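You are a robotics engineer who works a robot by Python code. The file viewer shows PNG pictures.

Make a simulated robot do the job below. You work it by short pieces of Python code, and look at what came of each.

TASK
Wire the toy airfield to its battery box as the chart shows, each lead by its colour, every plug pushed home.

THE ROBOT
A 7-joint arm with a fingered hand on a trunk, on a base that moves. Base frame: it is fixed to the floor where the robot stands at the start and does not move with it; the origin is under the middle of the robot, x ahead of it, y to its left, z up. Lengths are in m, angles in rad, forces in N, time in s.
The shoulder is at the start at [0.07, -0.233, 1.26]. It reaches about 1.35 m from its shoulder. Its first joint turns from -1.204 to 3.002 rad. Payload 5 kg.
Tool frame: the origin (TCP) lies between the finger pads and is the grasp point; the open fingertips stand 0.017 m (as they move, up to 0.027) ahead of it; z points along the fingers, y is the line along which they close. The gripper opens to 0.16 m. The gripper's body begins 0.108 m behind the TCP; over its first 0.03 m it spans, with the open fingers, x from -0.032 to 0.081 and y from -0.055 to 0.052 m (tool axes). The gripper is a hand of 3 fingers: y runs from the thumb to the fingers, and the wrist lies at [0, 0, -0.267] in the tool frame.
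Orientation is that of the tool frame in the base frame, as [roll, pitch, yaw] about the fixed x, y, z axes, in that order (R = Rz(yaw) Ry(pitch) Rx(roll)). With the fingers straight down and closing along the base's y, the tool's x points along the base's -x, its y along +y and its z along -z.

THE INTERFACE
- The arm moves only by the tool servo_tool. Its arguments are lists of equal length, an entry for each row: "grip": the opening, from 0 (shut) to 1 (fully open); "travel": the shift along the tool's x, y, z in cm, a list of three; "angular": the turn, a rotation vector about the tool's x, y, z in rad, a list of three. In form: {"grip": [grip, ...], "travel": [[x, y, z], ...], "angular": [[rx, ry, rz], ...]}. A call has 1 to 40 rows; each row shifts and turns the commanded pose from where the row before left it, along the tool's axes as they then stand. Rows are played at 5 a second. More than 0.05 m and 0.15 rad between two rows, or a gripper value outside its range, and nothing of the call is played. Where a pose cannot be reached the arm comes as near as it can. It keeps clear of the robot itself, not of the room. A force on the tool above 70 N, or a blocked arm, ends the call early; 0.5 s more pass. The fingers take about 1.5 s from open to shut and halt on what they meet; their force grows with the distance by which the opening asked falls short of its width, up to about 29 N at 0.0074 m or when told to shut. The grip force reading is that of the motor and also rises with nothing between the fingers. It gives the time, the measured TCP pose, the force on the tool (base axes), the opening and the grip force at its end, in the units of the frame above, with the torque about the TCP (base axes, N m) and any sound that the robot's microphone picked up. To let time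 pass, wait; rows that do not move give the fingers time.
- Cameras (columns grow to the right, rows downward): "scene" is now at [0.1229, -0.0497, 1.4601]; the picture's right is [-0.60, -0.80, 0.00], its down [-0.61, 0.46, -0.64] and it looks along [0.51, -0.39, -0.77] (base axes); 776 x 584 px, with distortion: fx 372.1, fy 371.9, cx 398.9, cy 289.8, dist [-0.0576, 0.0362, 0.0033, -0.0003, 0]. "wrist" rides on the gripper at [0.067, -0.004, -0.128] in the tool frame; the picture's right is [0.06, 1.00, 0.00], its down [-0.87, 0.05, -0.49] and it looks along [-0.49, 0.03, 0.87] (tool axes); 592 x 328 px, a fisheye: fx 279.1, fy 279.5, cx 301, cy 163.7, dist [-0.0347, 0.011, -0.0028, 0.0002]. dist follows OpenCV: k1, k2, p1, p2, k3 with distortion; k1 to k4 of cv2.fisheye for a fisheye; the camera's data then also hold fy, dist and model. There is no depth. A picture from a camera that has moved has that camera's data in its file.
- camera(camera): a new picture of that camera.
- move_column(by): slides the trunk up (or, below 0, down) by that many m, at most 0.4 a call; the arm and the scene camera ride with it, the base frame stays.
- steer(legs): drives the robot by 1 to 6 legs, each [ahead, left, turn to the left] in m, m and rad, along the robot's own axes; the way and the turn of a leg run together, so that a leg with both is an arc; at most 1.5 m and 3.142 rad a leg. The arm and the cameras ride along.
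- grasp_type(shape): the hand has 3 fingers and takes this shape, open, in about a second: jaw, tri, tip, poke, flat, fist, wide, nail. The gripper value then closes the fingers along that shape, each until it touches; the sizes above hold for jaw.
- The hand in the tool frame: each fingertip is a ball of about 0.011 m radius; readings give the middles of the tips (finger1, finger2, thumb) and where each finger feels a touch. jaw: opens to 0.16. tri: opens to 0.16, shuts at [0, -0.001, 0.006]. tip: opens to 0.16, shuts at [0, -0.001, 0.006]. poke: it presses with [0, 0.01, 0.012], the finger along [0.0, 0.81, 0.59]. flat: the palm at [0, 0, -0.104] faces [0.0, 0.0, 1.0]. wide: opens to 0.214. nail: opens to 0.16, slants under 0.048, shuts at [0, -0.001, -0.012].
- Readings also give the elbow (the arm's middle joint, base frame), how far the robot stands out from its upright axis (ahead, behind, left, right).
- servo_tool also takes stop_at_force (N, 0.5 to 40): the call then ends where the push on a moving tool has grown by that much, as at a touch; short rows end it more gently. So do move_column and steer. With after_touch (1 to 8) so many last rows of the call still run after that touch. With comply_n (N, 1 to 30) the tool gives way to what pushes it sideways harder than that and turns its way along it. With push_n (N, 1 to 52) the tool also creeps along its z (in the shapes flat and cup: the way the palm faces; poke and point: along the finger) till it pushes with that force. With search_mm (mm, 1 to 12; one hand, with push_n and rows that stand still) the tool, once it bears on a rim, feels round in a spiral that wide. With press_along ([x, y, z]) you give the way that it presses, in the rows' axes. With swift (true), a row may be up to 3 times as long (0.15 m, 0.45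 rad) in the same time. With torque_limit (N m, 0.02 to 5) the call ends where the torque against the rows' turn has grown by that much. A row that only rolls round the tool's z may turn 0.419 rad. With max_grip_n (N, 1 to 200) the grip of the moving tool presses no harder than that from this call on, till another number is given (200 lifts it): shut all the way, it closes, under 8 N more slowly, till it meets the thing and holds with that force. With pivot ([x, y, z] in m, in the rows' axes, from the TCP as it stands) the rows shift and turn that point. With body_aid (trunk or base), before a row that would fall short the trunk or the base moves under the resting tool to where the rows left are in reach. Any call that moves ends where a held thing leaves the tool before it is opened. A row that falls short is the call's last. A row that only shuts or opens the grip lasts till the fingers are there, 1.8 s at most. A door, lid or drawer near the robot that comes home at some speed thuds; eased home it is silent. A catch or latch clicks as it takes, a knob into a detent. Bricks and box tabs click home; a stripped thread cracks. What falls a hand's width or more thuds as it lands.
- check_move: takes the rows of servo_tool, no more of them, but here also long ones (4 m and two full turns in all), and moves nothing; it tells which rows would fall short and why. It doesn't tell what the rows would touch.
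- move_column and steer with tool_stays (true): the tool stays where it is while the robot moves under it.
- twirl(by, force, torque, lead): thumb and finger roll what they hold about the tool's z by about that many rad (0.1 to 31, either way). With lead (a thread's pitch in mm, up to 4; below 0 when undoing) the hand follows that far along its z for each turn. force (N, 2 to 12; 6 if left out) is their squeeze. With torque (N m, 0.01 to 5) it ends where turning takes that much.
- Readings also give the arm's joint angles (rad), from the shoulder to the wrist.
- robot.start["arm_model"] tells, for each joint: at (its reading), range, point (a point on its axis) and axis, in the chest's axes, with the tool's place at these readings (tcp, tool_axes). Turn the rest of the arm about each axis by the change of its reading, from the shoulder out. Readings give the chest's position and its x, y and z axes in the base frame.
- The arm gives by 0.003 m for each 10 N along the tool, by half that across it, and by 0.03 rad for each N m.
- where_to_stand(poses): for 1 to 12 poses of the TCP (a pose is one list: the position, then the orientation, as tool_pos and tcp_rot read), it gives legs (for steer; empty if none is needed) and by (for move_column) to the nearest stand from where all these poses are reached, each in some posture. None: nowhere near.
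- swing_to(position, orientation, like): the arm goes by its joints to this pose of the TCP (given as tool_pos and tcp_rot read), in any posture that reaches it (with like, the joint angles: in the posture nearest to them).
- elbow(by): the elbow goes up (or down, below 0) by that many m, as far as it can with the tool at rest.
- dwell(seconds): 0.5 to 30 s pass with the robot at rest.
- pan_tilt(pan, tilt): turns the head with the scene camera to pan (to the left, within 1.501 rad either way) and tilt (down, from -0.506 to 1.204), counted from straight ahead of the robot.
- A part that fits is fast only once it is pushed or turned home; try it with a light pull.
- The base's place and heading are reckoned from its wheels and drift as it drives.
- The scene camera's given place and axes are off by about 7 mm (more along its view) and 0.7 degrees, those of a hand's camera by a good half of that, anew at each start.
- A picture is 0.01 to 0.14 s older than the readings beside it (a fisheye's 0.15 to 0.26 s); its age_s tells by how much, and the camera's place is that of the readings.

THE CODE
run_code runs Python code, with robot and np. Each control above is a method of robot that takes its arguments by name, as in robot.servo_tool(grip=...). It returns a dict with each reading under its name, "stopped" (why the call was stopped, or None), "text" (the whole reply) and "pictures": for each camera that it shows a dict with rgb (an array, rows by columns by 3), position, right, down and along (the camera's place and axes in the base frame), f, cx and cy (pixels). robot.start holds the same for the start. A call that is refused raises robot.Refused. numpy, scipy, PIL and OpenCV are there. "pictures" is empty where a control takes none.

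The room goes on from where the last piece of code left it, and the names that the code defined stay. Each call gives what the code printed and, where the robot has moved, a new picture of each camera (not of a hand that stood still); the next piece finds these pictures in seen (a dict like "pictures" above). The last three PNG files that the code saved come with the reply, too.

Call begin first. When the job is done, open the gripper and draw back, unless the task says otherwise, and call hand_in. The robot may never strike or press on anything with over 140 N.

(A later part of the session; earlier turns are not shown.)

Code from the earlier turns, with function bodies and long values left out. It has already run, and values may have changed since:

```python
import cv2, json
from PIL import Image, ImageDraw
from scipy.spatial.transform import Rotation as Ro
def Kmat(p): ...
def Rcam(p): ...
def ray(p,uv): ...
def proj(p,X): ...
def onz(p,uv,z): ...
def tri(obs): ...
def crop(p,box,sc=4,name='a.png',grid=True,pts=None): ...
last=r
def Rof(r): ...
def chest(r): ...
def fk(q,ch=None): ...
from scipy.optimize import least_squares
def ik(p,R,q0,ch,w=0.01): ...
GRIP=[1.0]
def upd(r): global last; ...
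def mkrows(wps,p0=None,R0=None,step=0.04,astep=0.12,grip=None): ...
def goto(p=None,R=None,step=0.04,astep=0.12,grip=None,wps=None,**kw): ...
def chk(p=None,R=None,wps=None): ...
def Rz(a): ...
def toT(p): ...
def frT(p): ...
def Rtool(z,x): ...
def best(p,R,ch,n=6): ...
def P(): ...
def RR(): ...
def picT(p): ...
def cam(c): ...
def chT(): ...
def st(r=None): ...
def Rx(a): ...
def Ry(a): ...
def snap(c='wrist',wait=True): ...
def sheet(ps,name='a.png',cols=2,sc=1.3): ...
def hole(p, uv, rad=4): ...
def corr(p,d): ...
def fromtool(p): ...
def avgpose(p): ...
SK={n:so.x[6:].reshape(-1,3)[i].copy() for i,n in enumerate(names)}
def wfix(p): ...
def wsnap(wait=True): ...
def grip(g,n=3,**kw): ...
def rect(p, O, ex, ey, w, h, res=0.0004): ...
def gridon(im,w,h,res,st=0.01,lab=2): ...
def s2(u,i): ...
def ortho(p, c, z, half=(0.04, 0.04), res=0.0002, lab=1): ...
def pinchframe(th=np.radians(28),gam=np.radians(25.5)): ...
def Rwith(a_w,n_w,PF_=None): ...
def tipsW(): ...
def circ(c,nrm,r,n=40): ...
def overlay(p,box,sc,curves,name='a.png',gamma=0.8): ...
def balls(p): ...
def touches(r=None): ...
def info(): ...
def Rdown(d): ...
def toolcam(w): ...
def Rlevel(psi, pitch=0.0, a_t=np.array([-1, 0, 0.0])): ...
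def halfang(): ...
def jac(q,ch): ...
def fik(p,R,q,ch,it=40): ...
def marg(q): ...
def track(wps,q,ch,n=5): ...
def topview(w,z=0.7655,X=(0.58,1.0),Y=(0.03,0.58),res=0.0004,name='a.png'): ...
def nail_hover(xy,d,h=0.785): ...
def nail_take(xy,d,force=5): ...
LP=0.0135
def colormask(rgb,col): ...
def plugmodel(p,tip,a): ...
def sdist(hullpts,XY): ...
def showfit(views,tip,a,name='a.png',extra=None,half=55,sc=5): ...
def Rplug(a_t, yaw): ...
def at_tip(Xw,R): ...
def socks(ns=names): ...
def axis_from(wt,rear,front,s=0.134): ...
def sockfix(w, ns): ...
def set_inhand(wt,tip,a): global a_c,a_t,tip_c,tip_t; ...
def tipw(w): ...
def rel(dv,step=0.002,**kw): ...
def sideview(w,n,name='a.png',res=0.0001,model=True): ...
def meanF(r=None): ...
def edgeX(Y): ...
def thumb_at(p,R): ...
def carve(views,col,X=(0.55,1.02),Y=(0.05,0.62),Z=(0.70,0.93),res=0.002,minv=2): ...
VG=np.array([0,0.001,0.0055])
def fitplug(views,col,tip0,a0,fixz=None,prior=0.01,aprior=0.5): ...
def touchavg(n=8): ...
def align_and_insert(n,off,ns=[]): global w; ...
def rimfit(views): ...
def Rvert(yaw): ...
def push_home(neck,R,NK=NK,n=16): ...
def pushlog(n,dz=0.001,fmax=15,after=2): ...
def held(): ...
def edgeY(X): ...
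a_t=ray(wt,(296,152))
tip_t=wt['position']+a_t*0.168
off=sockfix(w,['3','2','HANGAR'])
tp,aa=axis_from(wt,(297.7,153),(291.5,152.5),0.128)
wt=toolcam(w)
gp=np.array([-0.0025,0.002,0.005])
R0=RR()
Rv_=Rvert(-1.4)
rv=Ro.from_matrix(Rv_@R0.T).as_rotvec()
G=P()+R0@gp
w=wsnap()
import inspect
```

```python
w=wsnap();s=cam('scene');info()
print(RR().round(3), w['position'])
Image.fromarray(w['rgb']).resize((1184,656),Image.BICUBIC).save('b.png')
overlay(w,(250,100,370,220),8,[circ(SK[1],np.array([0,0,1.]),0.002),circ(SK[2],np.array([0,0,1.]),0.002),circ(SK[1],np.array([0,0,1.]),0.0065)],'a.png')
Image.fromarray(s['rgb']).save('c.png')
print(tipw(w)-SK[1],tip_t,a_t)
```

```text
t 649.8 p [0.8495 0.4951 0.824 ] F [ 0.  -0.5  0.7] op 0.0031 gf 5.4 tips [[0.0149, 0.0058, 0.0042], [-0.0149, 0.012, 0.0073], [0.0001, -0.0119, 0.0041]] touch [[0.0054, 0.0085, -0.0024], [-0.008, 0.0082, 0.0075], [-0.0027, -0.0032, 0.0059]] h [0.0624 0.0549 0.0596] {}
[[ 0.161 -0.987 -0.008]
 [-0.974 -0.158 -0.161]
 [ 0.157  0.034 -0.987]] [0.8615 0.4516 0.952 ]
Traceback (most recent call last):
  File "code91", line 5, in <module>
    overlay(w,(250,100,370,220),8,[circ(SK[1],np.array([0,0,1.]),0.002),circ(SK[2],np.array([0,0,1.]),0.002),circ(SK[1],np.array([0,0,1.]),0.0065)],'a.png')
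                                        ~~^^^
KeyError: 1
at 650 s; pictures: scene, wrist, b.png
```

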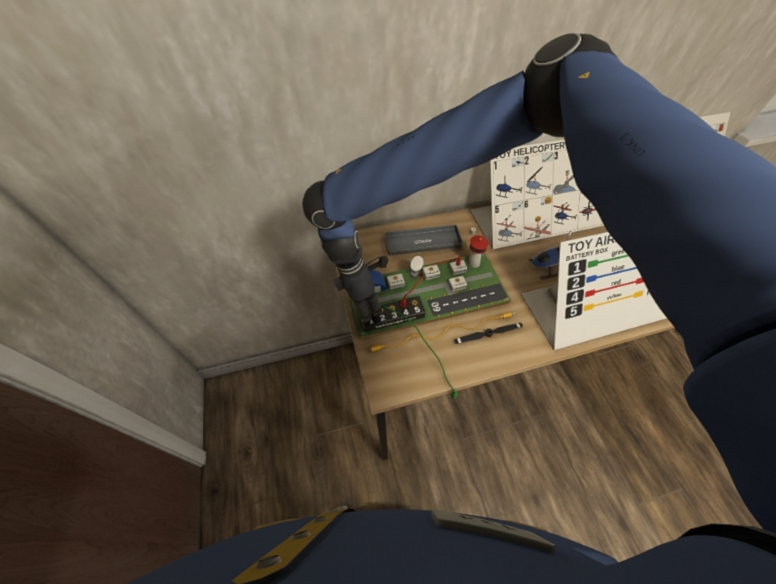

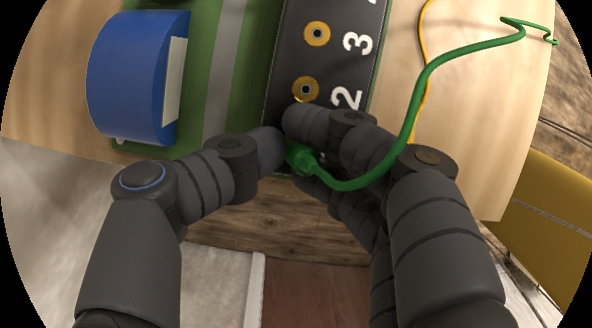

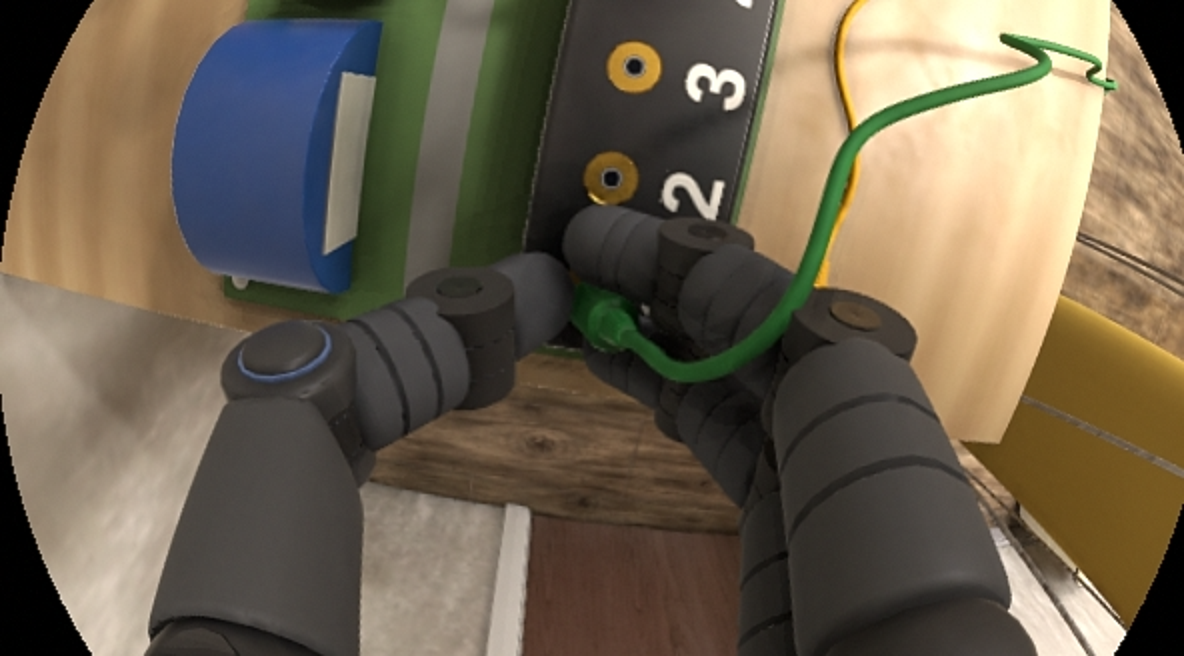

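```python
print(SK.keys())
off=sockfix(w,['2','3'])
z=np.array([0,0,1.])
im1=overlay(w,(260,110,360,210),8,[],'a.png',gamma=0.6)
im2=overlay(w,(260,110,360,210),8,plugmodel(w,SK['1']+off-z*0.005,-z),'a.png',gamma=0.6)
sheet([np.array(im1),np.array(im2)],'a.png',cols=2,sc=1)
print(tipw(w)-SK['1']-off,tip_t,a_t, RR()@a_t)
print(tipsW())
print(last['text'])
```

```text
dict_keys(['1', '2', '3', '4', '5', 'HANGAR', 'RADAR', 'TOWER', 'RUNWAY'])
offsets [[-0.0005, -0.0002, 0.0], [-0.0, 0.0001, 0.0]]
[ 0.0026  0.0069 -0.0053] [-0.013  -0.0003  0.0263] [-0.4658 -0.111   0.8779] [ 0.0271  0.3301 -0.9435]
[[0.8462 0.479  0.8224]
 [0.8352 0.5066 0.8149]
 [0.8613 0.4962 0.8196]]
time_s: 649.8
tool_pos: [0.9781, 0.1008, 0.824]
tcp_rot: [3.107, -0.158, -1.832]
wrist_force: [-0.2, -0.5, 0.7]
mean force: [0.18, -0.27, 0.87]
ft_torque: [0.02, 0.02, -0.03]
opening: 0.0031
gripper_force: 5.4
shape: tip
fingertips: [[0.0149, 0.0058, 0.0042], [-0.0149, 0.012, 0.0073], [0.0001, -0.0119, 0.0041]]
touch: [[0.0054, 0.0085, -0.0024], [-0.008, 0.0082, 0.0075], [-0.0027, -0.0032, 0.0059]]
joint angles: [1.531, 0.021, -2.162, 1.567, -1.138, -0.08, -0.429]
elbow: [0.7578, -0.0981, 1.4192]
trunk travel left (down, up): [-0.856, 0.084]
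robot x, y, heading: [0.3998, 0.464, -0.678]
stands out: [0.746, 0.28, 0.28, 0.32]
chest position: [0.4073, 0.4593, 1.4638]
chest axes: [[0.7784, -0.6277, -0.005], [0.6278, 0.7784, 0.0014], [0.003, -0.0042, 1.0]]
head pan, tilt: [0.002, 0.949]
at 650 s; pictures: a.png
```

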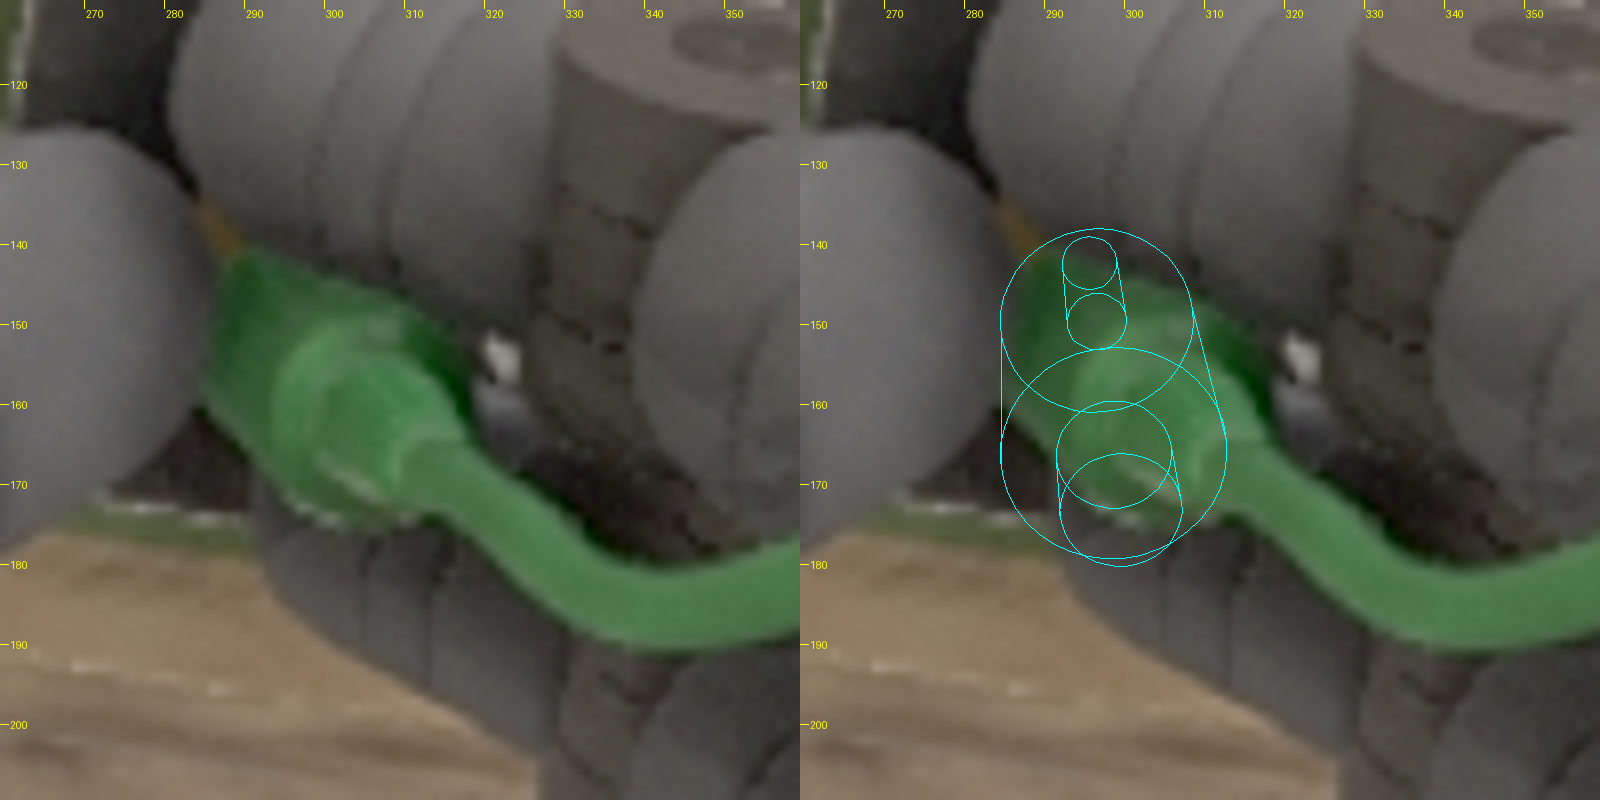

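```python
T_,F_,sd=touchavg(10);print(T_.round(4),F_.round(4),sd.round(4))
N_=T_-F_;print(np.linalg.norm(N_,axis=1),(N_/np.linalg.norm(N_,axis=1)[:,None]).round(2))
w=wsnap();wt=toolcam(w)
def axfit(wt,rear,tail,F_,N_,rr=0.0162,s0=0.137,use=(0,1,2)):
    def un(x):
        a=np.array([x[3],x[4],1.]);a/=np.linalg.norm(a);return x[:3],a
    def f(x):
        A,a=un(x);r=[]
        r+=list((proj(wt,A)-rear)/1.0)+list((proj(wt,A-a*0.0085)-tail)/1.2)
        for i in use:
            d=F_[i]-A;d=d-a*(d@a);r.append((np.linalg.norm(d)-rr)/0.0007)
            n=N_[i]/np.linalg.norm(N_[i]);r.append(n@a/0.12)
        r.append((np.linalg.norm(A-wt['position'])-s0)/0.003)
        return np.array(r)
    A0=wt['position']+ray(wt,rear)*s0
    o=least_squares(f,np.r_[A0,-0.3,0]);A,a=un(o.x);print('res',o.fun.round(1))
    return A+a*(0.024+LP),a
tp,aa=axfit(wt,np.array([306,161.5]),np.array([313,167.5]),F_,N_)
tW=P()+RR()@tp;aW=RR()@aa;print(tW-SK['1'],aW)
im2=overlay(w,(260,110,360,210),8,plugmodel(w,tW,aW)+[circ(SK['1'],z,0.0025)],'a.png',gamma=0.6)
```

```text
[[ 0.0058  0.008  -0.002 ]
 [-0.0079  0.0072  0.007 ]
 [-0.002  -0.0029  0.0059]] [[ 0.0149  0.0058  0.0042]
 [-0.0149  0.012   0.0073]
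 [ 0.0001 -0.0119  0.0041]] [[0.0003 0.0004 0.0004]
 [0.0003 0.0003 0.0003]
 [0.0002 0.0004 0.0004]]
[0.0112 0.0085 0.0094] [[-0.81  0.2  -0.55]
 [ 0.82 -0.57 -0.04]
 [-0.22  0.96  0.19]]
res [ 0.1 -0.6 -0.2 -0.3  0.2 -3.6 -1.4 -0.1 -0.6 -0.6 -2.2]
[ 0.0063  0.0005 -0.0069] [ 0.2618  0.0728 -0.9624]
at 655 s; pictures: scene, wrist, a.png
```

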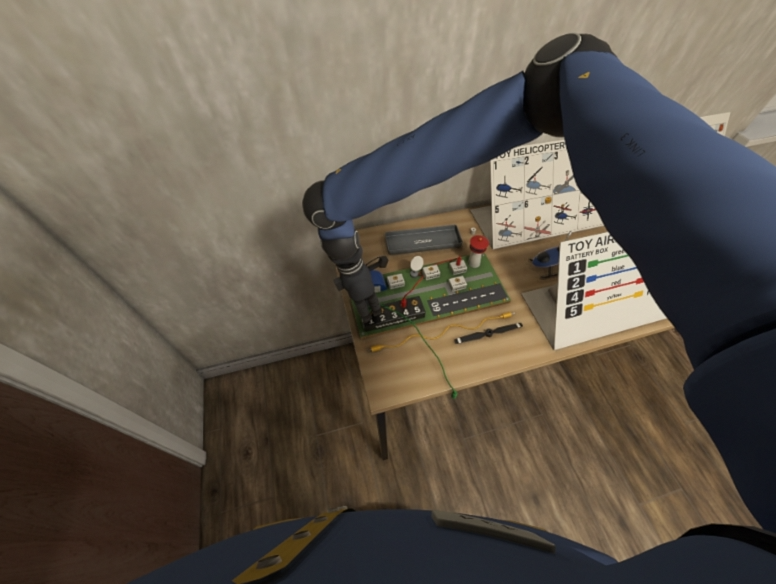

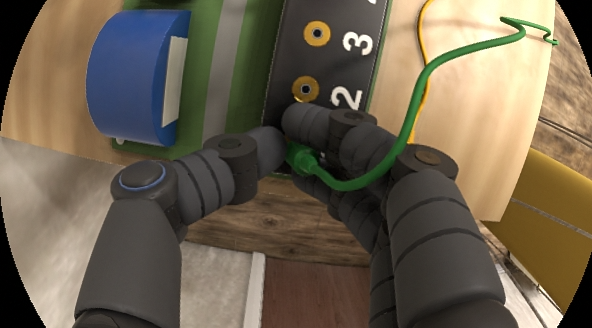

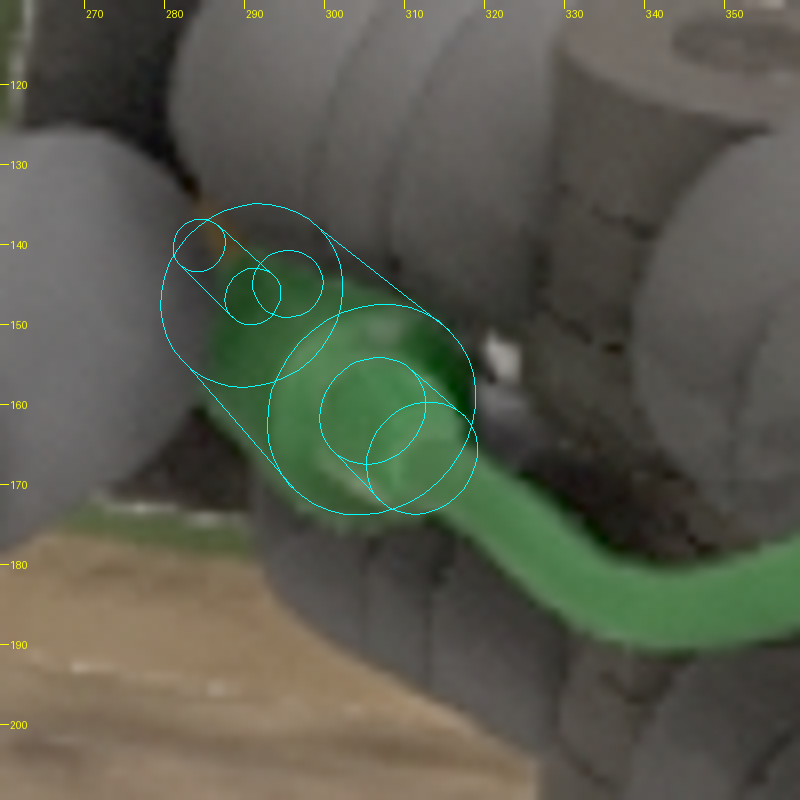

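```python
ims=[np.array(overlay(w,(260,110,360,210),6,[circ(SK['1'],z,0.0025)],'a.png',gamma=0.6))]
for k in range(2):
    rel([0.0016,0.0008,0],step=0.001,stop_at_force=3);upd(robot.dwell(seconds=0.6));print(P(),meanF(last),last['touch'],last['fingertips'])
    w=wsnap();ims.append(np.array(overlay(w,(260,110,360,210),6,[circ(SK['1'],z,0.0025)],'a.png',gamma=0.6)))
sheet(ims,'a.png',cols=3,sc=1)
```

```text
[0.8507 0.4961 0.8242] [0.2 0.1 0.8] [[0.0068, 0.0078, -0.0027], [-0.0084, 0.0067, 0.0079], [-0.0018, -0.0028, 0.0062]] [[0.0149, 0.0058, 0.0042], [-0.0149, 0.012, 0.0073], [0.0001, -0.0119, 0.0041]]
[0.8532 0.4971 0.8235] [ 0.3 -0.1  0.4] [[0.006, 0.008, -0.002], [-0.008, 0.0064, 0.0083], [-0.0024, -0.0036, 0.0062]] [[0.0149, 0.0058, 0.0042], [-0.0149, 0.012, 0.0073], [0.0001, -0.0119, 0.0041]]
at 659 s; pictures: scene, wrist, a.png
```

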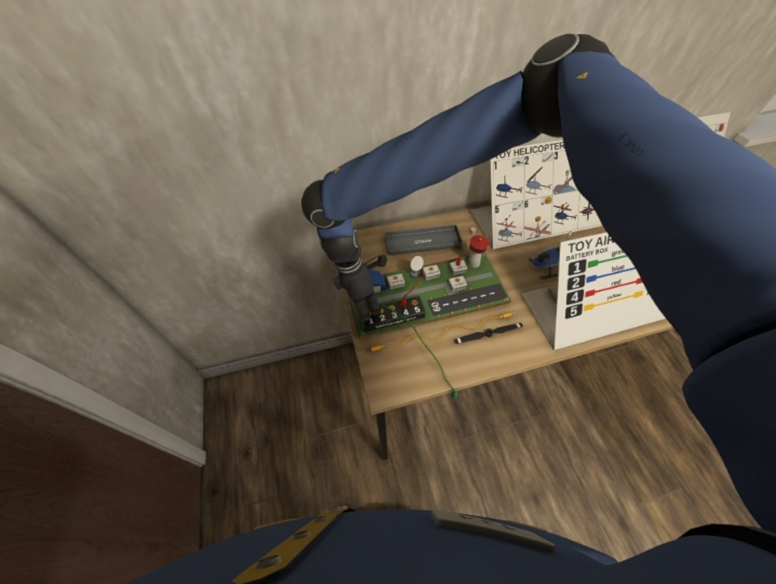

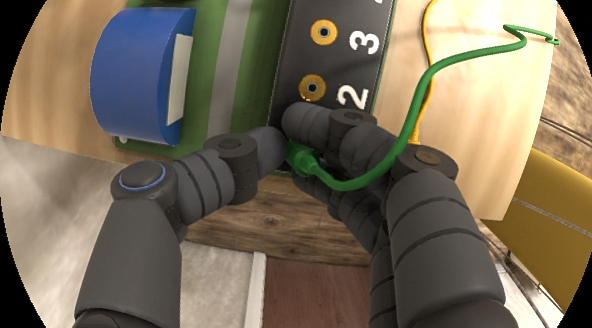

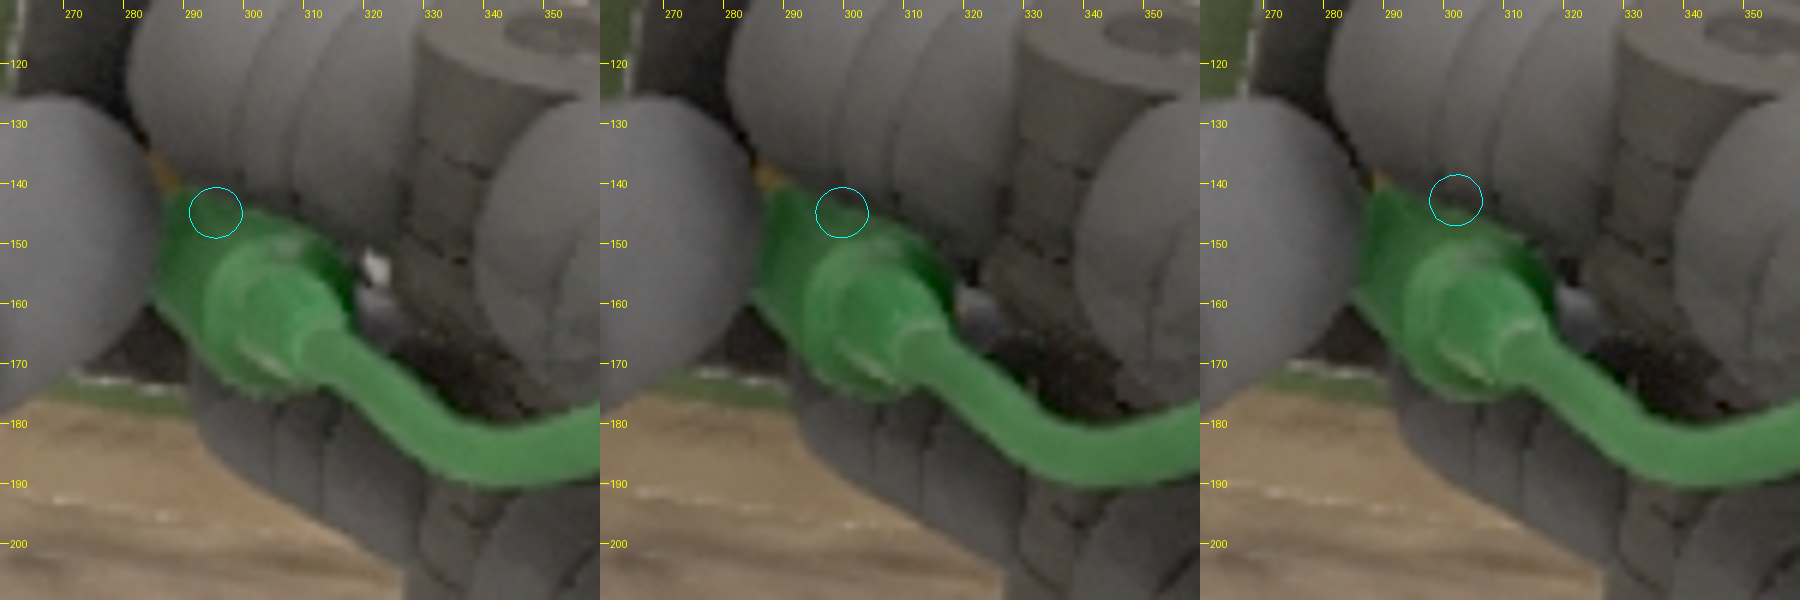

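```python
P_c=np.array([0.8495,0.4951,0.824]);R_c=RR().copy()
rel([0,0,0.008],step=0.003);upd(robot.dwell(seconds=1.0));print('free F',meanF(last))
T_,F_,sd=touchavg(10);N_=T_-F_;print((N_/np.linalg.norm(N_,axis=1)[:,None]).round(2),np.linalg.norm(N_,axis=1))
w=wsnap();wt=toolcam(w)
out=[]
for s0 in [0.122,0.128,0.134]:
    def axfit(wt,rear,tail,F_,N_,rr=0.0162,s0=0.137,use=(0,1,2),ss=0.003):
        def un(x):
            a=np.array([x[3],x[4],1.]);a/=np.linalg.norm(a);return x[:3],a
        def f(x):
            A,a=un(x);r=[]
            r+=list((proj(wt,A)-rear)/1.0)+list((proj(wt,A-a*0.0085)-tail)/1.2)
            for i in use:
                d=F_[i]-A;d=d-a*(d@a);r.append((np.linalg.norm(d)-rr)/0.0007)
                n=N_[i]/np.linalg.norm(N_[i]);r.append(n@a/0.15)
            r.append((np.linalg.norm(A-wt['position'])-s0)/ss)
            return np.array(r)
        A0=wt['position']+ray(wt,rear)*s0
        o=least_squares(f,np.r_[A0,-0.3,0]);A,a=un(o.x);print('res',o.fun.round(1))
        return A+a*(0.024+LP),a
    tp,aa=axfit(wt,np.array([306,162.]),np.array([313,167.5]),F_,N_,s0=s0,ss=0.0003)
    print(s0,tp,aa,'at old pose',P_c+R_c@tp-SK['1'],R_c@aa)
    out.append(np.array(overlay(w,(270,120,340,190),9,plugmodel(w,P()+RR()@tp,RR()@aa),'a.png',gamma=0.6)))
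out.append(np.array(overlay(w,(270,120,340,190),9,[],'a.png',gamma=0.6)))
sheet(out,'a.png',cols=2,sc=1)
```

```text
free F [-0.1  0.1 -0.2]
[[-0.8   0.19 -0.57]
 [ 0.81 -0.58  0.1 ]
 [-0.22  0.95  0.21]] [0.0112 0.0086 0.0094]
res [ 0.8  0.8 -0.6 -0.5 -1.3 -2.  -1.2 -0.3 -1.3  0.4  0.1]
0.122 [-0.0072 -0.0003  0.0211] [-0.3236 -0.2126  0.922 ] at old pose [0.003  0.0019 0.0009] [ 0.1499  0.2005 -0.9682]
res [ 0.3  0.2 -0.3 -0.3 -0.8 -2.4 -1.2  0.2 -0.8 -0.1 -0. ]
0.128 [-0.0078 -0.0025  0.0265] [-0.2653 -0.2754  0.924 ] at old pose [ 0.005   0.0019 -0.0046] [ 0.2213  0.1533 -0.9631]
res [-0.4 -0.8  0.  -0.2  0.2 -3.  -1.7  1.  -0.2 -0.8 -0.3]
0.134 [-0.007  -0.0058  0.0315] [-0.1771 -0.3633  0.9147] at old pose [ 0.0083  0.0009 -0.0095] [ 0.3222  0.0827 -0.943 ]
at 667 s; pictures: scene, wrist, a.png
```

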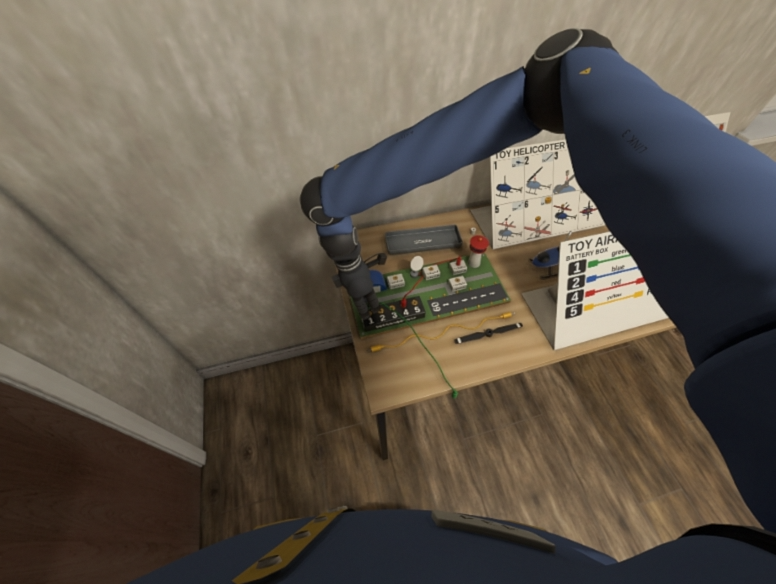

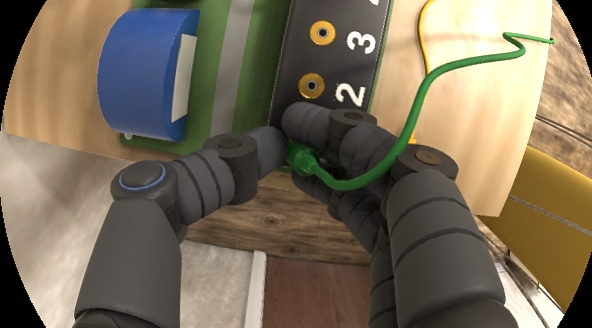

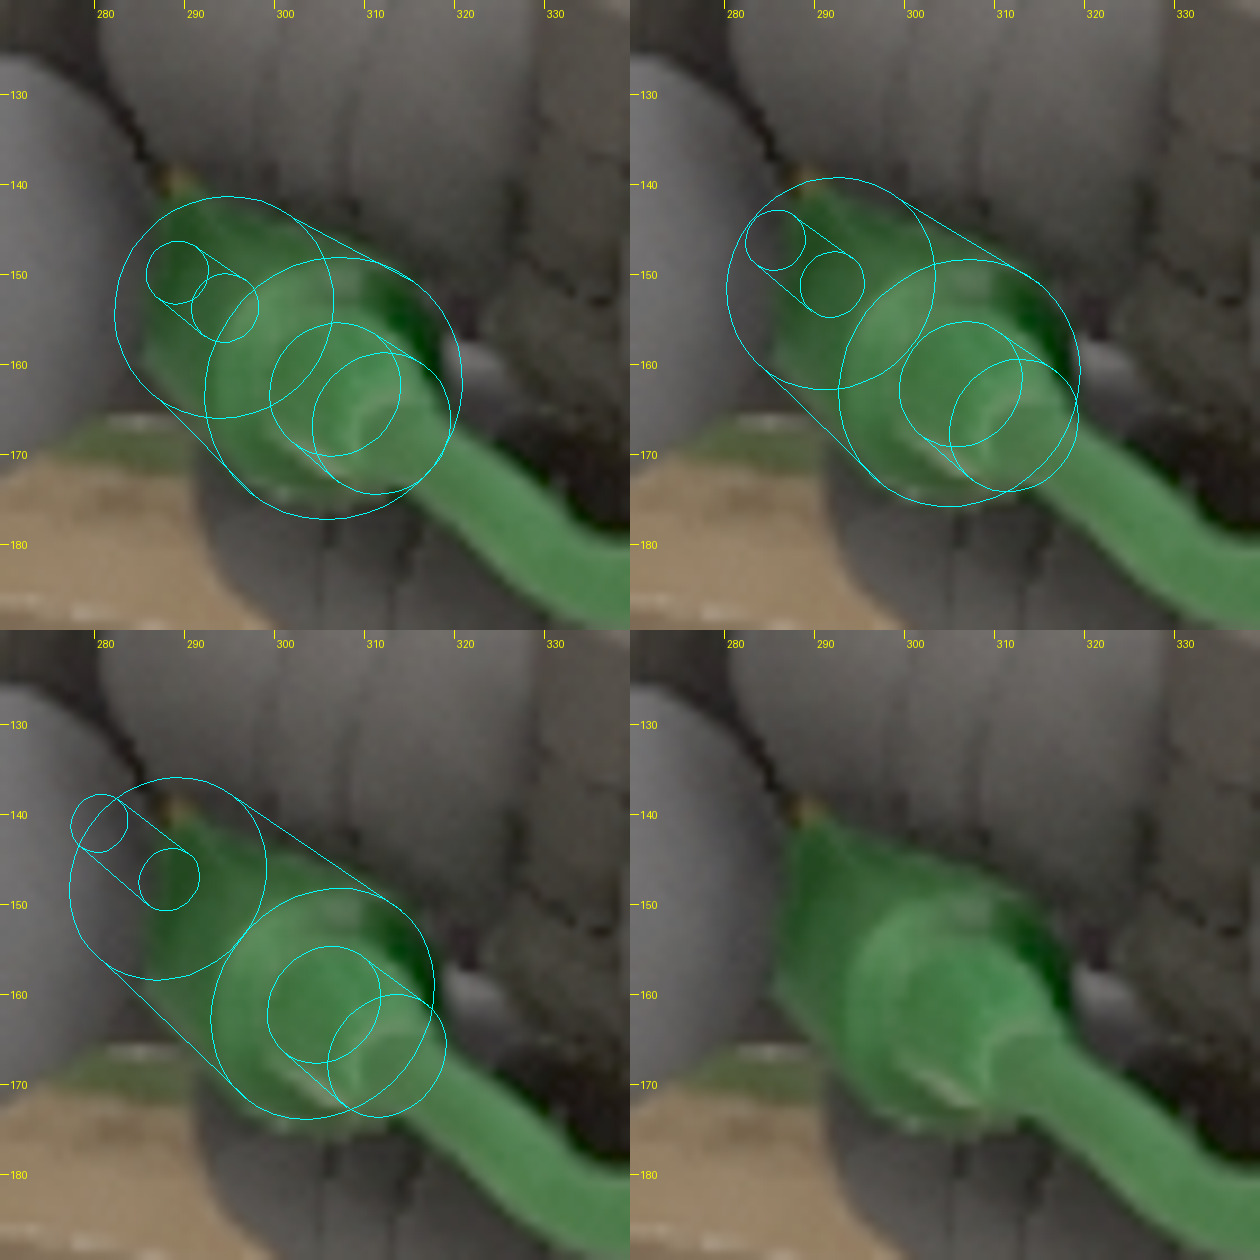

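```python
tp,aa=axfit(wt,np.array([306,162.]),np.array([313,167.5]),F_,N_,s0=0.1245,ss=0.0003)
set_inhand(wt,tp,aa);print(tp,aa)
Rq=Rplug(a_t,-1.4);print(Rq.round(3));print('balls rel tip',((Rq@(F_-tip_t).T).T).round(4))
goto(at_tip(SK['1']+[0,0,0.012],Rq),Rq,step=0.003,astep=0.04,stop_at_force=3);upd(robot.dwell(seconds=1.0));print(meanF(last))
w=wsnap();off=sockfix(w,['2','3']);print(tipw(w)-SK['1']-off)
overlay(w,(260,110,360,210),8,plugmodel(w,tipw(w),Rcam(w)@a_c)+[circ(SK['1']+off,z,0.0025)],'a.png',gamma=0.6)
```

```text
res [ 0.6  0.6 -0.5 -0.4 -1.2 -2.2 -1.1 -0.1 -1.1  0.2  0.1]
[-0.0076 -0.0011  0.0234] [-0.3023 -0.2362  0.9235]
[[ 0.162 -0.967 -0.194]
 [-0.939 -0.091 -0.331]
 [ 0.302  0.236 -0.923]]
balls rel tip [[ 0.0007 -0.0154  0.0262]
 [-0.0107  0.011   0.0157]
 [ 0.0154  0.0002  0.0176]]
[ 0.1  0.1 -0.1]
offsets [[0.0012, -0.0002, 0.0], [0.0027, -0.0002, 0.0]]
[-0.0021  0.0005  0.0118]
at 670 s; pictures: scene, wrist, a.png
```

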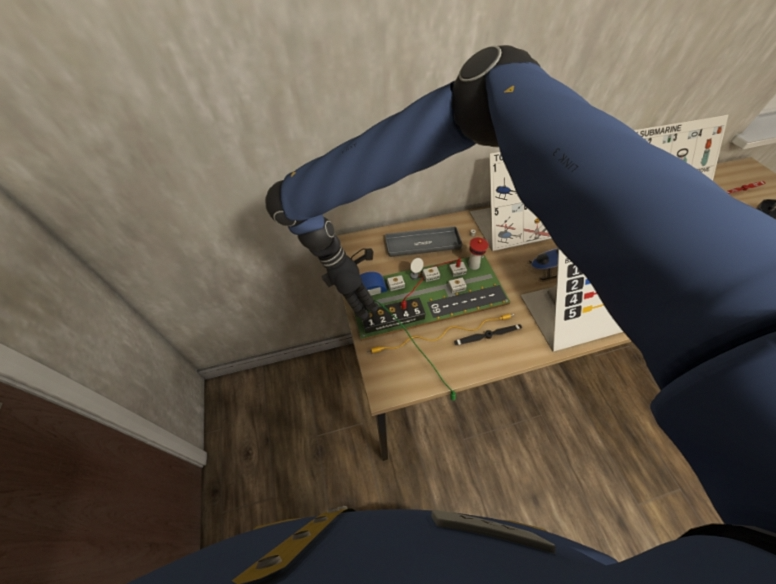

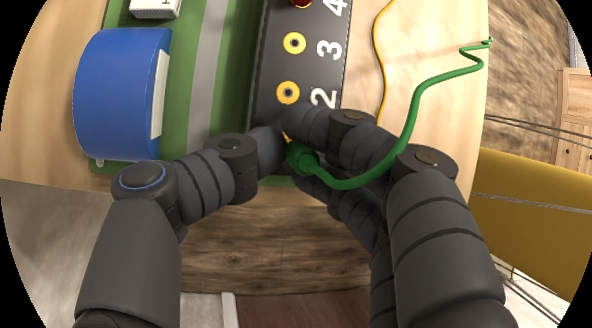

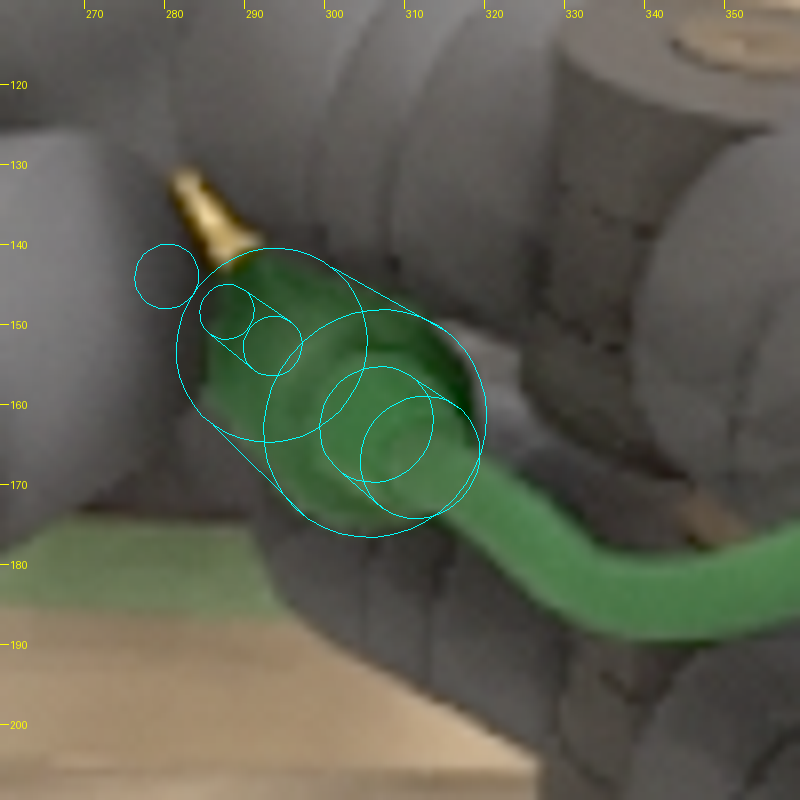

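```python
hs=[hole(w,proj(w,SK[n])) for n in '23'];print(hs,[proj(w,SK[n]) for n in '23'])
overlay(w,(260,20,330,150),8,[circ(SK[n],z,r) for n in '123' for r in (0.0025,0.007)],'a.png',gamma=0.9)
```

```text
[array([287.294 ,  92.6648]), array([291.177 ,  42.1225])] [array([289.0819,  93.2594]), array([295.4084,  43.3679])]
at 670 s; pictures: a.png
```

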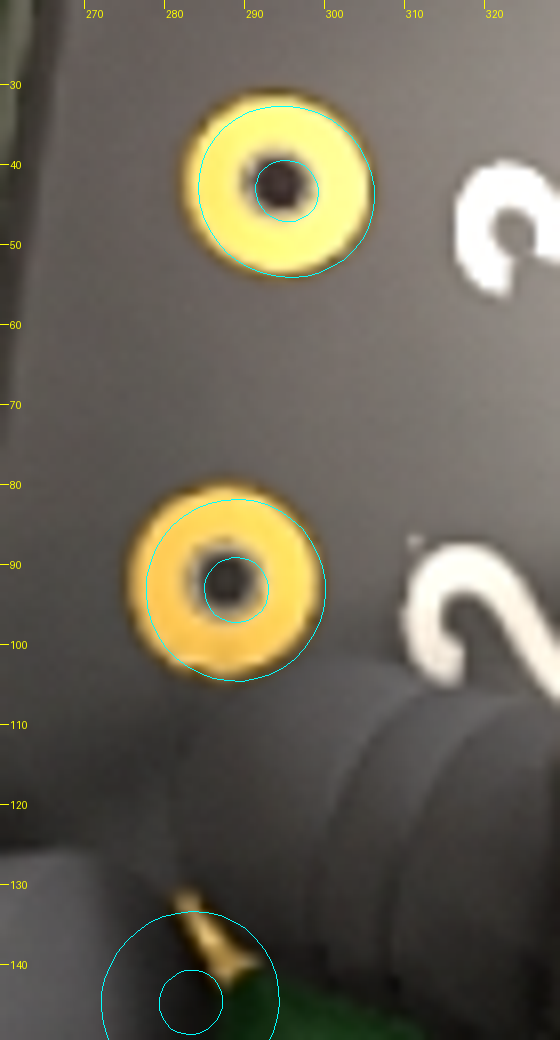

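```python
def hole(p,uv,rad=4):
    im=p['rgb'].astype(float);x,y=uv
    if not(14<x<im.shape[1]-14 and 14<y<im.shape[0]-14): return None
    x0,y0=max(0,int(x)-24),max(0,int(y)-24);c=im[y0:y0+49,x0:x0+49]
    gold=(c[:,:,0]-c[:,:,2])/(c[:,:,0]+20)*(c[:,:,0]>=c[:,:,1]-6)*(c[:,:,1]>0.55*c[:,:,0])
    G=cv2.resize(gold,None,fx=4,fy=4,interpolation=cv2.INTER_CUBIC);B=(G>0.25).astype(np.uint8)
    cs,hi=cv2.findContours(B,cv2.RETR_CCOMP,cv2.CHAIN_APPROX_NONE);best=None
    for cc,h in zip(cs,hi[0] if hi is not None else []):
        if h[3]<0 or len(cc)<40: continue
        m=cv2.moments(cc)
        if m['m00']<200: continue
        u=np.array([(m['m10']/m['m00']+.5)/4-.5+x0,(m['m01']/m['m00']+.5)/4-.5+y0])
        circ_=4*np.pi*m['m00']/cv2.arcLength(cc,True)**2
        if circ_>0.7 and (best is None or np.linalg.norm(u-uv)<np.linalg.norm(best-uv)): best=u
    return best
print([hole(w,proj(w,SK[n])) for n in '23'])
Rq2=Rx(0.10)@Rq;print('balls rel tip',((Rq2@(F_-tip_t).T).T).round(4))
off=sockfix(w,['2','3'])
goto(at_tip(SK['1']+off+[0,0,0.006],Rq2),Rq2,step=0.002,astep=0.03,stop_at_force=3)
w=wsnap();off=sockfix(w,['2','3']);e=SK['1']+off-tipw(w);print(e)
rel([e[0],e[1],e[2]+0.003],step=0.002);w=wsnap();off=sockfix(w,['2','3']);print(tipw(w)-SK['1']-off)
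def downlog(n,name,off,dz=0.0005,fmax=1.0):
    for i in range(n):
        R=RR();tv=(R.T@np.array([0,0,-dz])*100).tolist()
        r=upd(robot.servo_tool(grip=[GRIP[0]]*6,travel=[tv]+[[0,0,0]]*5,angular=[[0,0,0]]*6))
        F=meanF(r);print(i,(P()+RR()@tip_t-SK[name]-off).round(4),F)
        if np.linalg.norm(F)>fmax: break
downlog(16,'1',off)
w=wsnap();info()
overlay(w,(260,110,360,210),8,plugmodel(w,tipw(w),Rcam(w)@a_c)+[circ(SK['1']+off,z,0.0025)],'a.png',gamma=0.6)
```

```text
[array([287.5463,  92.2196]), None]
balls rel tip [[ 0.0007 -0.0179  0.0245]
 [-0.0107  0.0094  0.0168]
 [ 0.0154 -0.0016  0.0175]]
offsets [[0.001, -0.0005, 0.0]]
offsets [[0.001, -0.0008, 0.0], [0.0009, -0.0006, 0.0]]
[-0.0003  0.0002 -0.0076]
offsets [[0.0008, -0.0007, 0.0], [0.0006, -0.0003, 0.0]]
[-0.001   0.0002  0.0025]
0 [-0.0003  0.001   0.0017] [ 0.1  0.2 -0.1]
1 [-0.0003  0.001   0.0017] [ 0.1 -0.1 -0.1]
2 [-0.0013 -0.0003  0.0009] [-0.  -0.  -0.3]
3 [-0.0013 -0.0003  0.0008] [-0.1  0.2 -0.1]
4 [-0.0018 -0.0004 -0.0013] [ 0.1 -0.1 -0.2]
5 [-0.0018 -0.0004 -0.0013] [ 0.1 -0.2 -0. ]
6 [-0.0018 -0.0004 -0.0013] [-0.   0.1 -0.1]
7 [-0.0016 -0.0006 -0.0015] [0.3 0.2 1.9]
t 684.5 p [0.8491 0.4938 0.8236] F [0.2 0.1 2. ] op 0.0008 gf 3.8 tips [[0.0152, 0.0073, 0.0062], [-0.0149, 0.012, 0.0073], [0.0001, -0.0119, 0.0041]] touch [[0.006, 0.0078, -0.0017], [-0.0085, 0.0067, 0.0073], [-0.0033, -0.0052, 0.009]] h [0.0625 0.0563 0.057 ] {}
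at 685 s; pictures: scene, wrist, a.png
```

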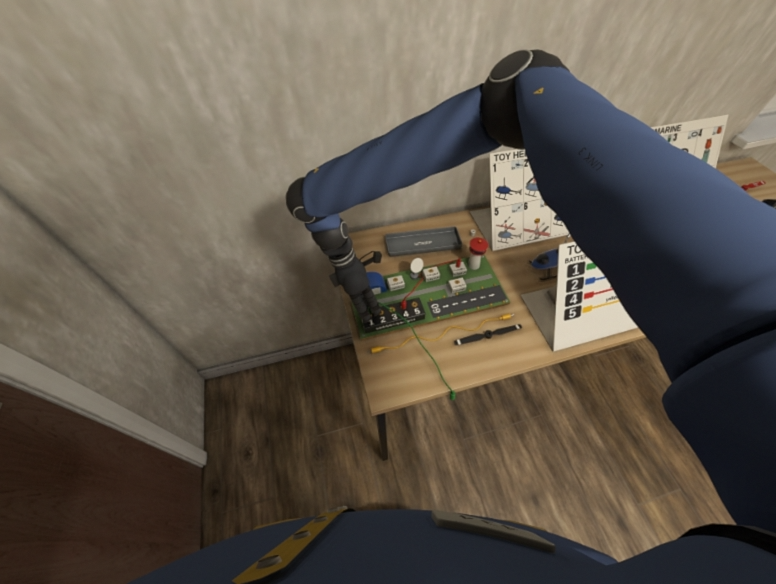

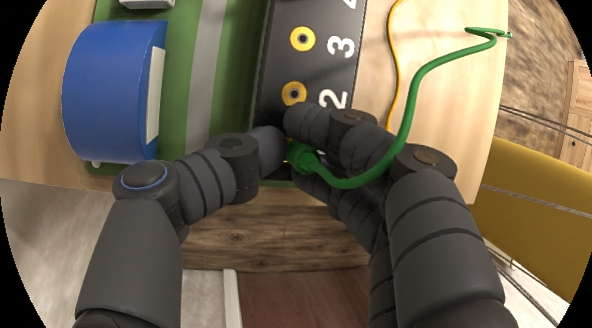

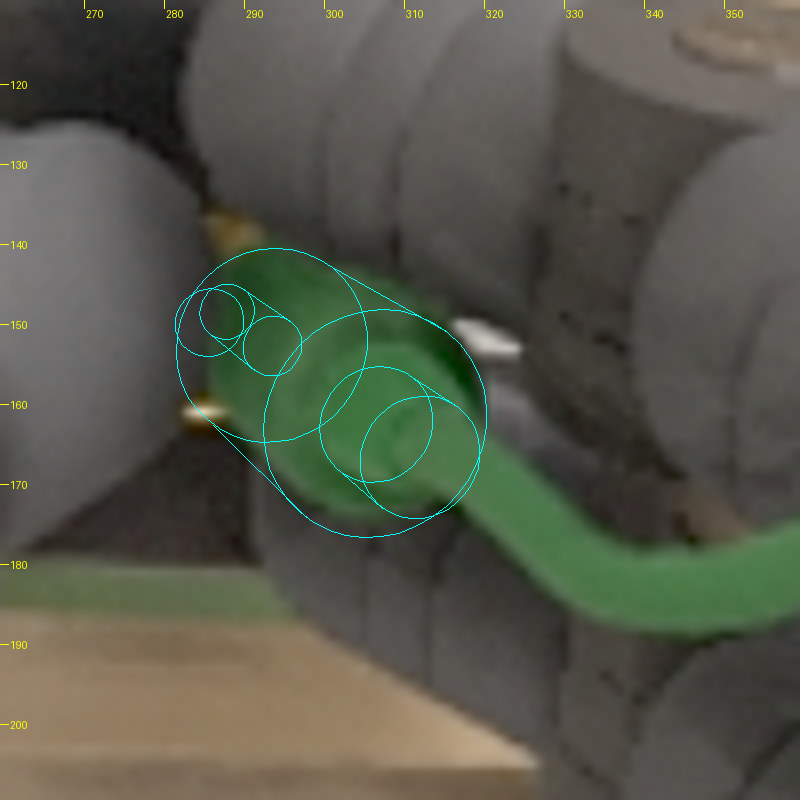

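```python
def nudge(dv,n=6):
    R=RR();tv=(R.T@np.array(dv)*100).tolist()
    r=upd(robot.servo_tool(grip=[GRIP[0]]*n,travel=[tv]+[[0,0,0]]*(n-1),angular=[[0,0,0]]*n))
    print((P()+RR()@tip_t-SK['1']-off).round(4),meanF(r),r['gripper_force'],r['fingertips'][0],r.get('touch'))
ims=[]
for dv in [[0.001,0.0003,0.0002],[0.001,0.0003,0]]:
    nudge(dv);w=wsnap();ims.append(np.array(overlay(w,(260,110,360,210),8,plugmodel(w,tipw(w),Rcam(w)@a_c)+[circ(SK['1']+off,z,0.0025)],'a.png',gamma=0.6)))
sheet(ims,'a.png',cols=2,sc=1)
```

```text
[ 0.0003 -0.0008 -0.0012] [-0.1 -0.1  0.8] 3.1 [0.0146, 0.0063, 0.0055] [[0.0065, 0.0079, -0.0018], [-0.0085, 0.0066, 0.0079], [-0.0026, -0.0048, 0.008]]
[ 0.0016 -0.0004 -0.0012] [ 0.  -0.3  0.7] 3.6 [0.0146, 0.0063, 0.0055] [[0.0061, 0.0078, -0.0016], [-0.0083, 0.0071, 0.0079], [-0.0029, -0.0052, 0.0088]]
at 688 s; pictures: scene, wrist, a.png
```

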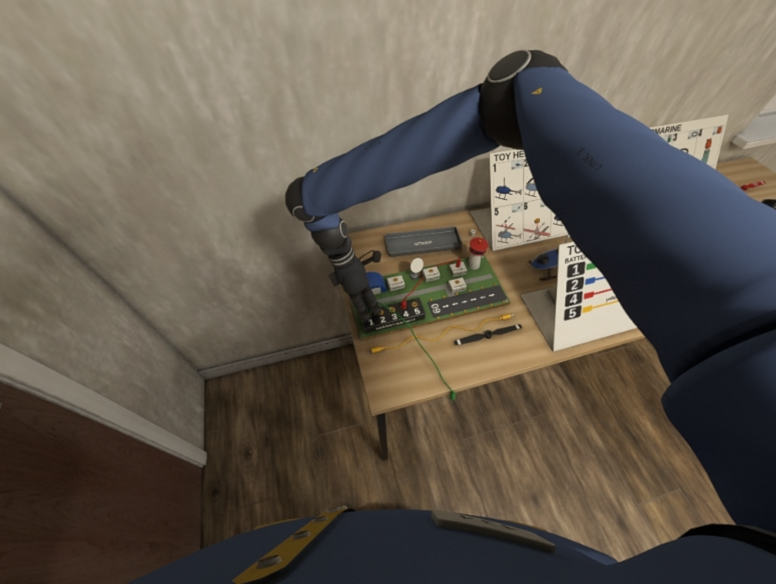

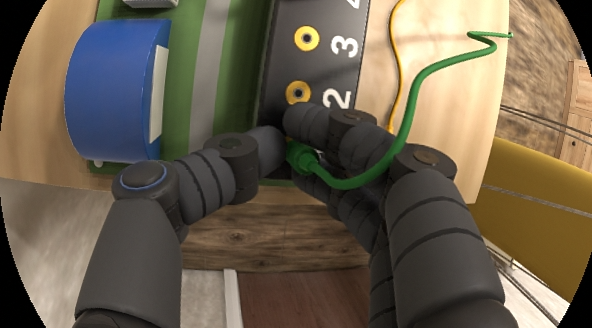

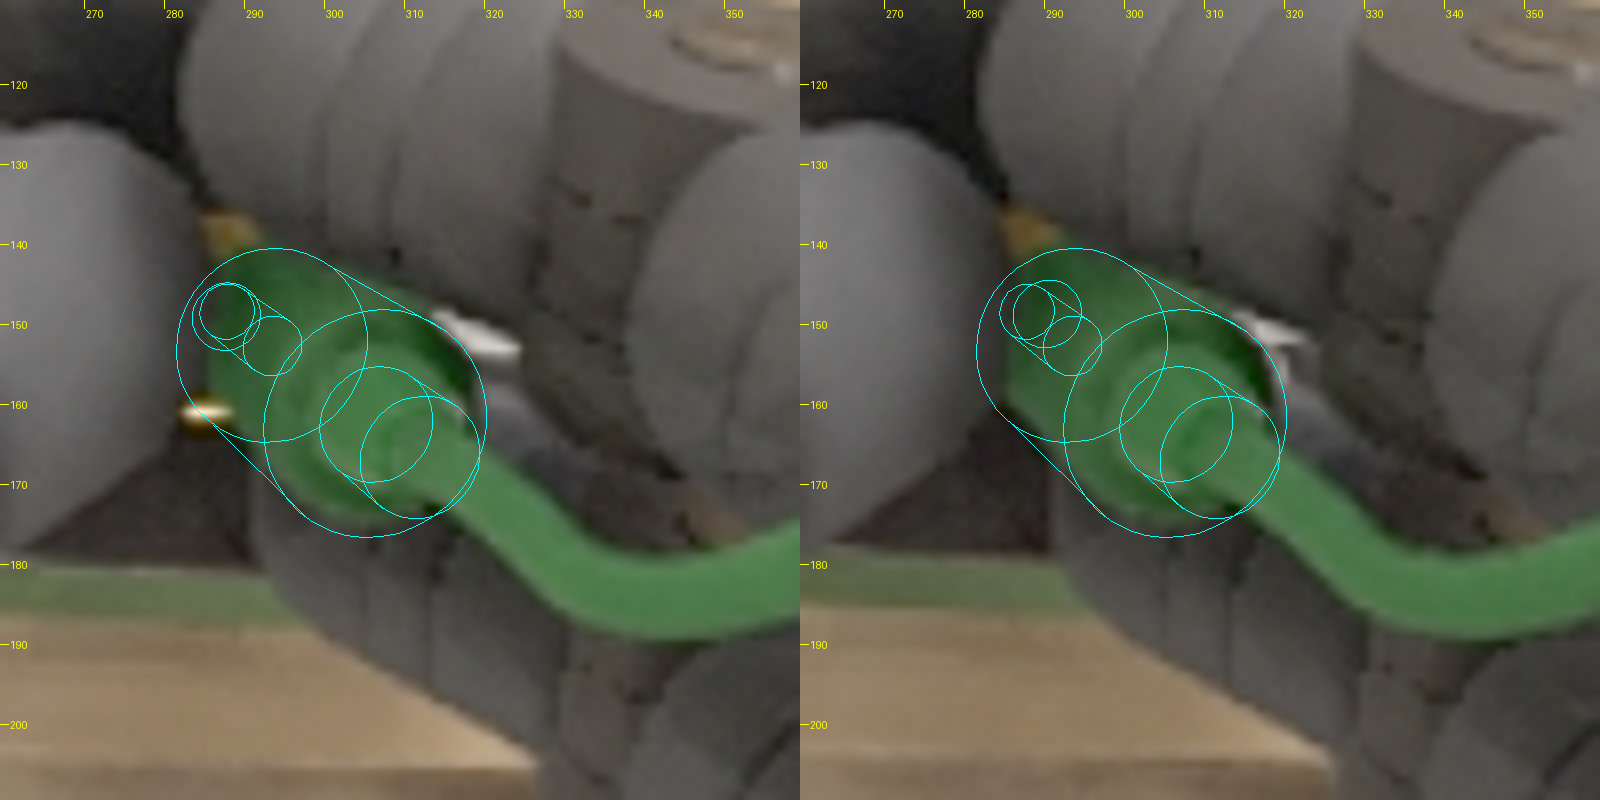

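```python
T1,F1_,_=touchavg(8);print('contact',T1.round(4).tolist(),F1_.round(4).tolist(),meanF(last),tipsW().round(4).tolist())
w1=wsnap()
nudge([-0.001,0.0004,0.0035],n=8)
T2,F2_,_=touchavg(8);print('free',T2.round(4).tolist(),F2_.round(4).tolist(),meanF(last))
w=wsnap()
ims=[np.array(overlay(q,(270,120,340,190),11,[],'a.png',gamma=0.55)) for q in (w1,w)]
sheet(ims,'a.png',cols=2,sc=1)
```

```text
contact [[0.0059, 0.0079, -0.0009], [-0.0081, 0.007, 0.008], [-0.0029, -0.0049, 0.0091]] [[0.0146, 0.0063, 0.0055], [-0.0149, 0.012, 0.0073], [0.0001, -0.0119, 0.0041]] [0.  0.3 0.5] [[0.8477, 0.478, 0.8232], [0.8371, 0.5054, 0.8167], [0.8633, 0.4943, 0.8174]]
[-0.0005  0.0004  0.0018] [ 0.1  0.  -0.2] 5.4 [0.0151, 0.0064, 0.0058] [[0.0061, 0.0075, -0.001], [-0.0088, 0.0079, 0.0078], [-0.0016, -0.0021, 0.006]]
free [[0.0064, 0.0081, -0.0012], [-0.0077, 0.008, 0.0082], [-0.0021, -0.002, 0.006]] [[0.0151, 0.0064, 0.0058], [-0.0149, 0.012, 0.0073], [0.0004, -0.0112, 0.0048]] [-0.  -0.1 -0.4]
at 699 s; pictures: scene, wrist, a.png
```

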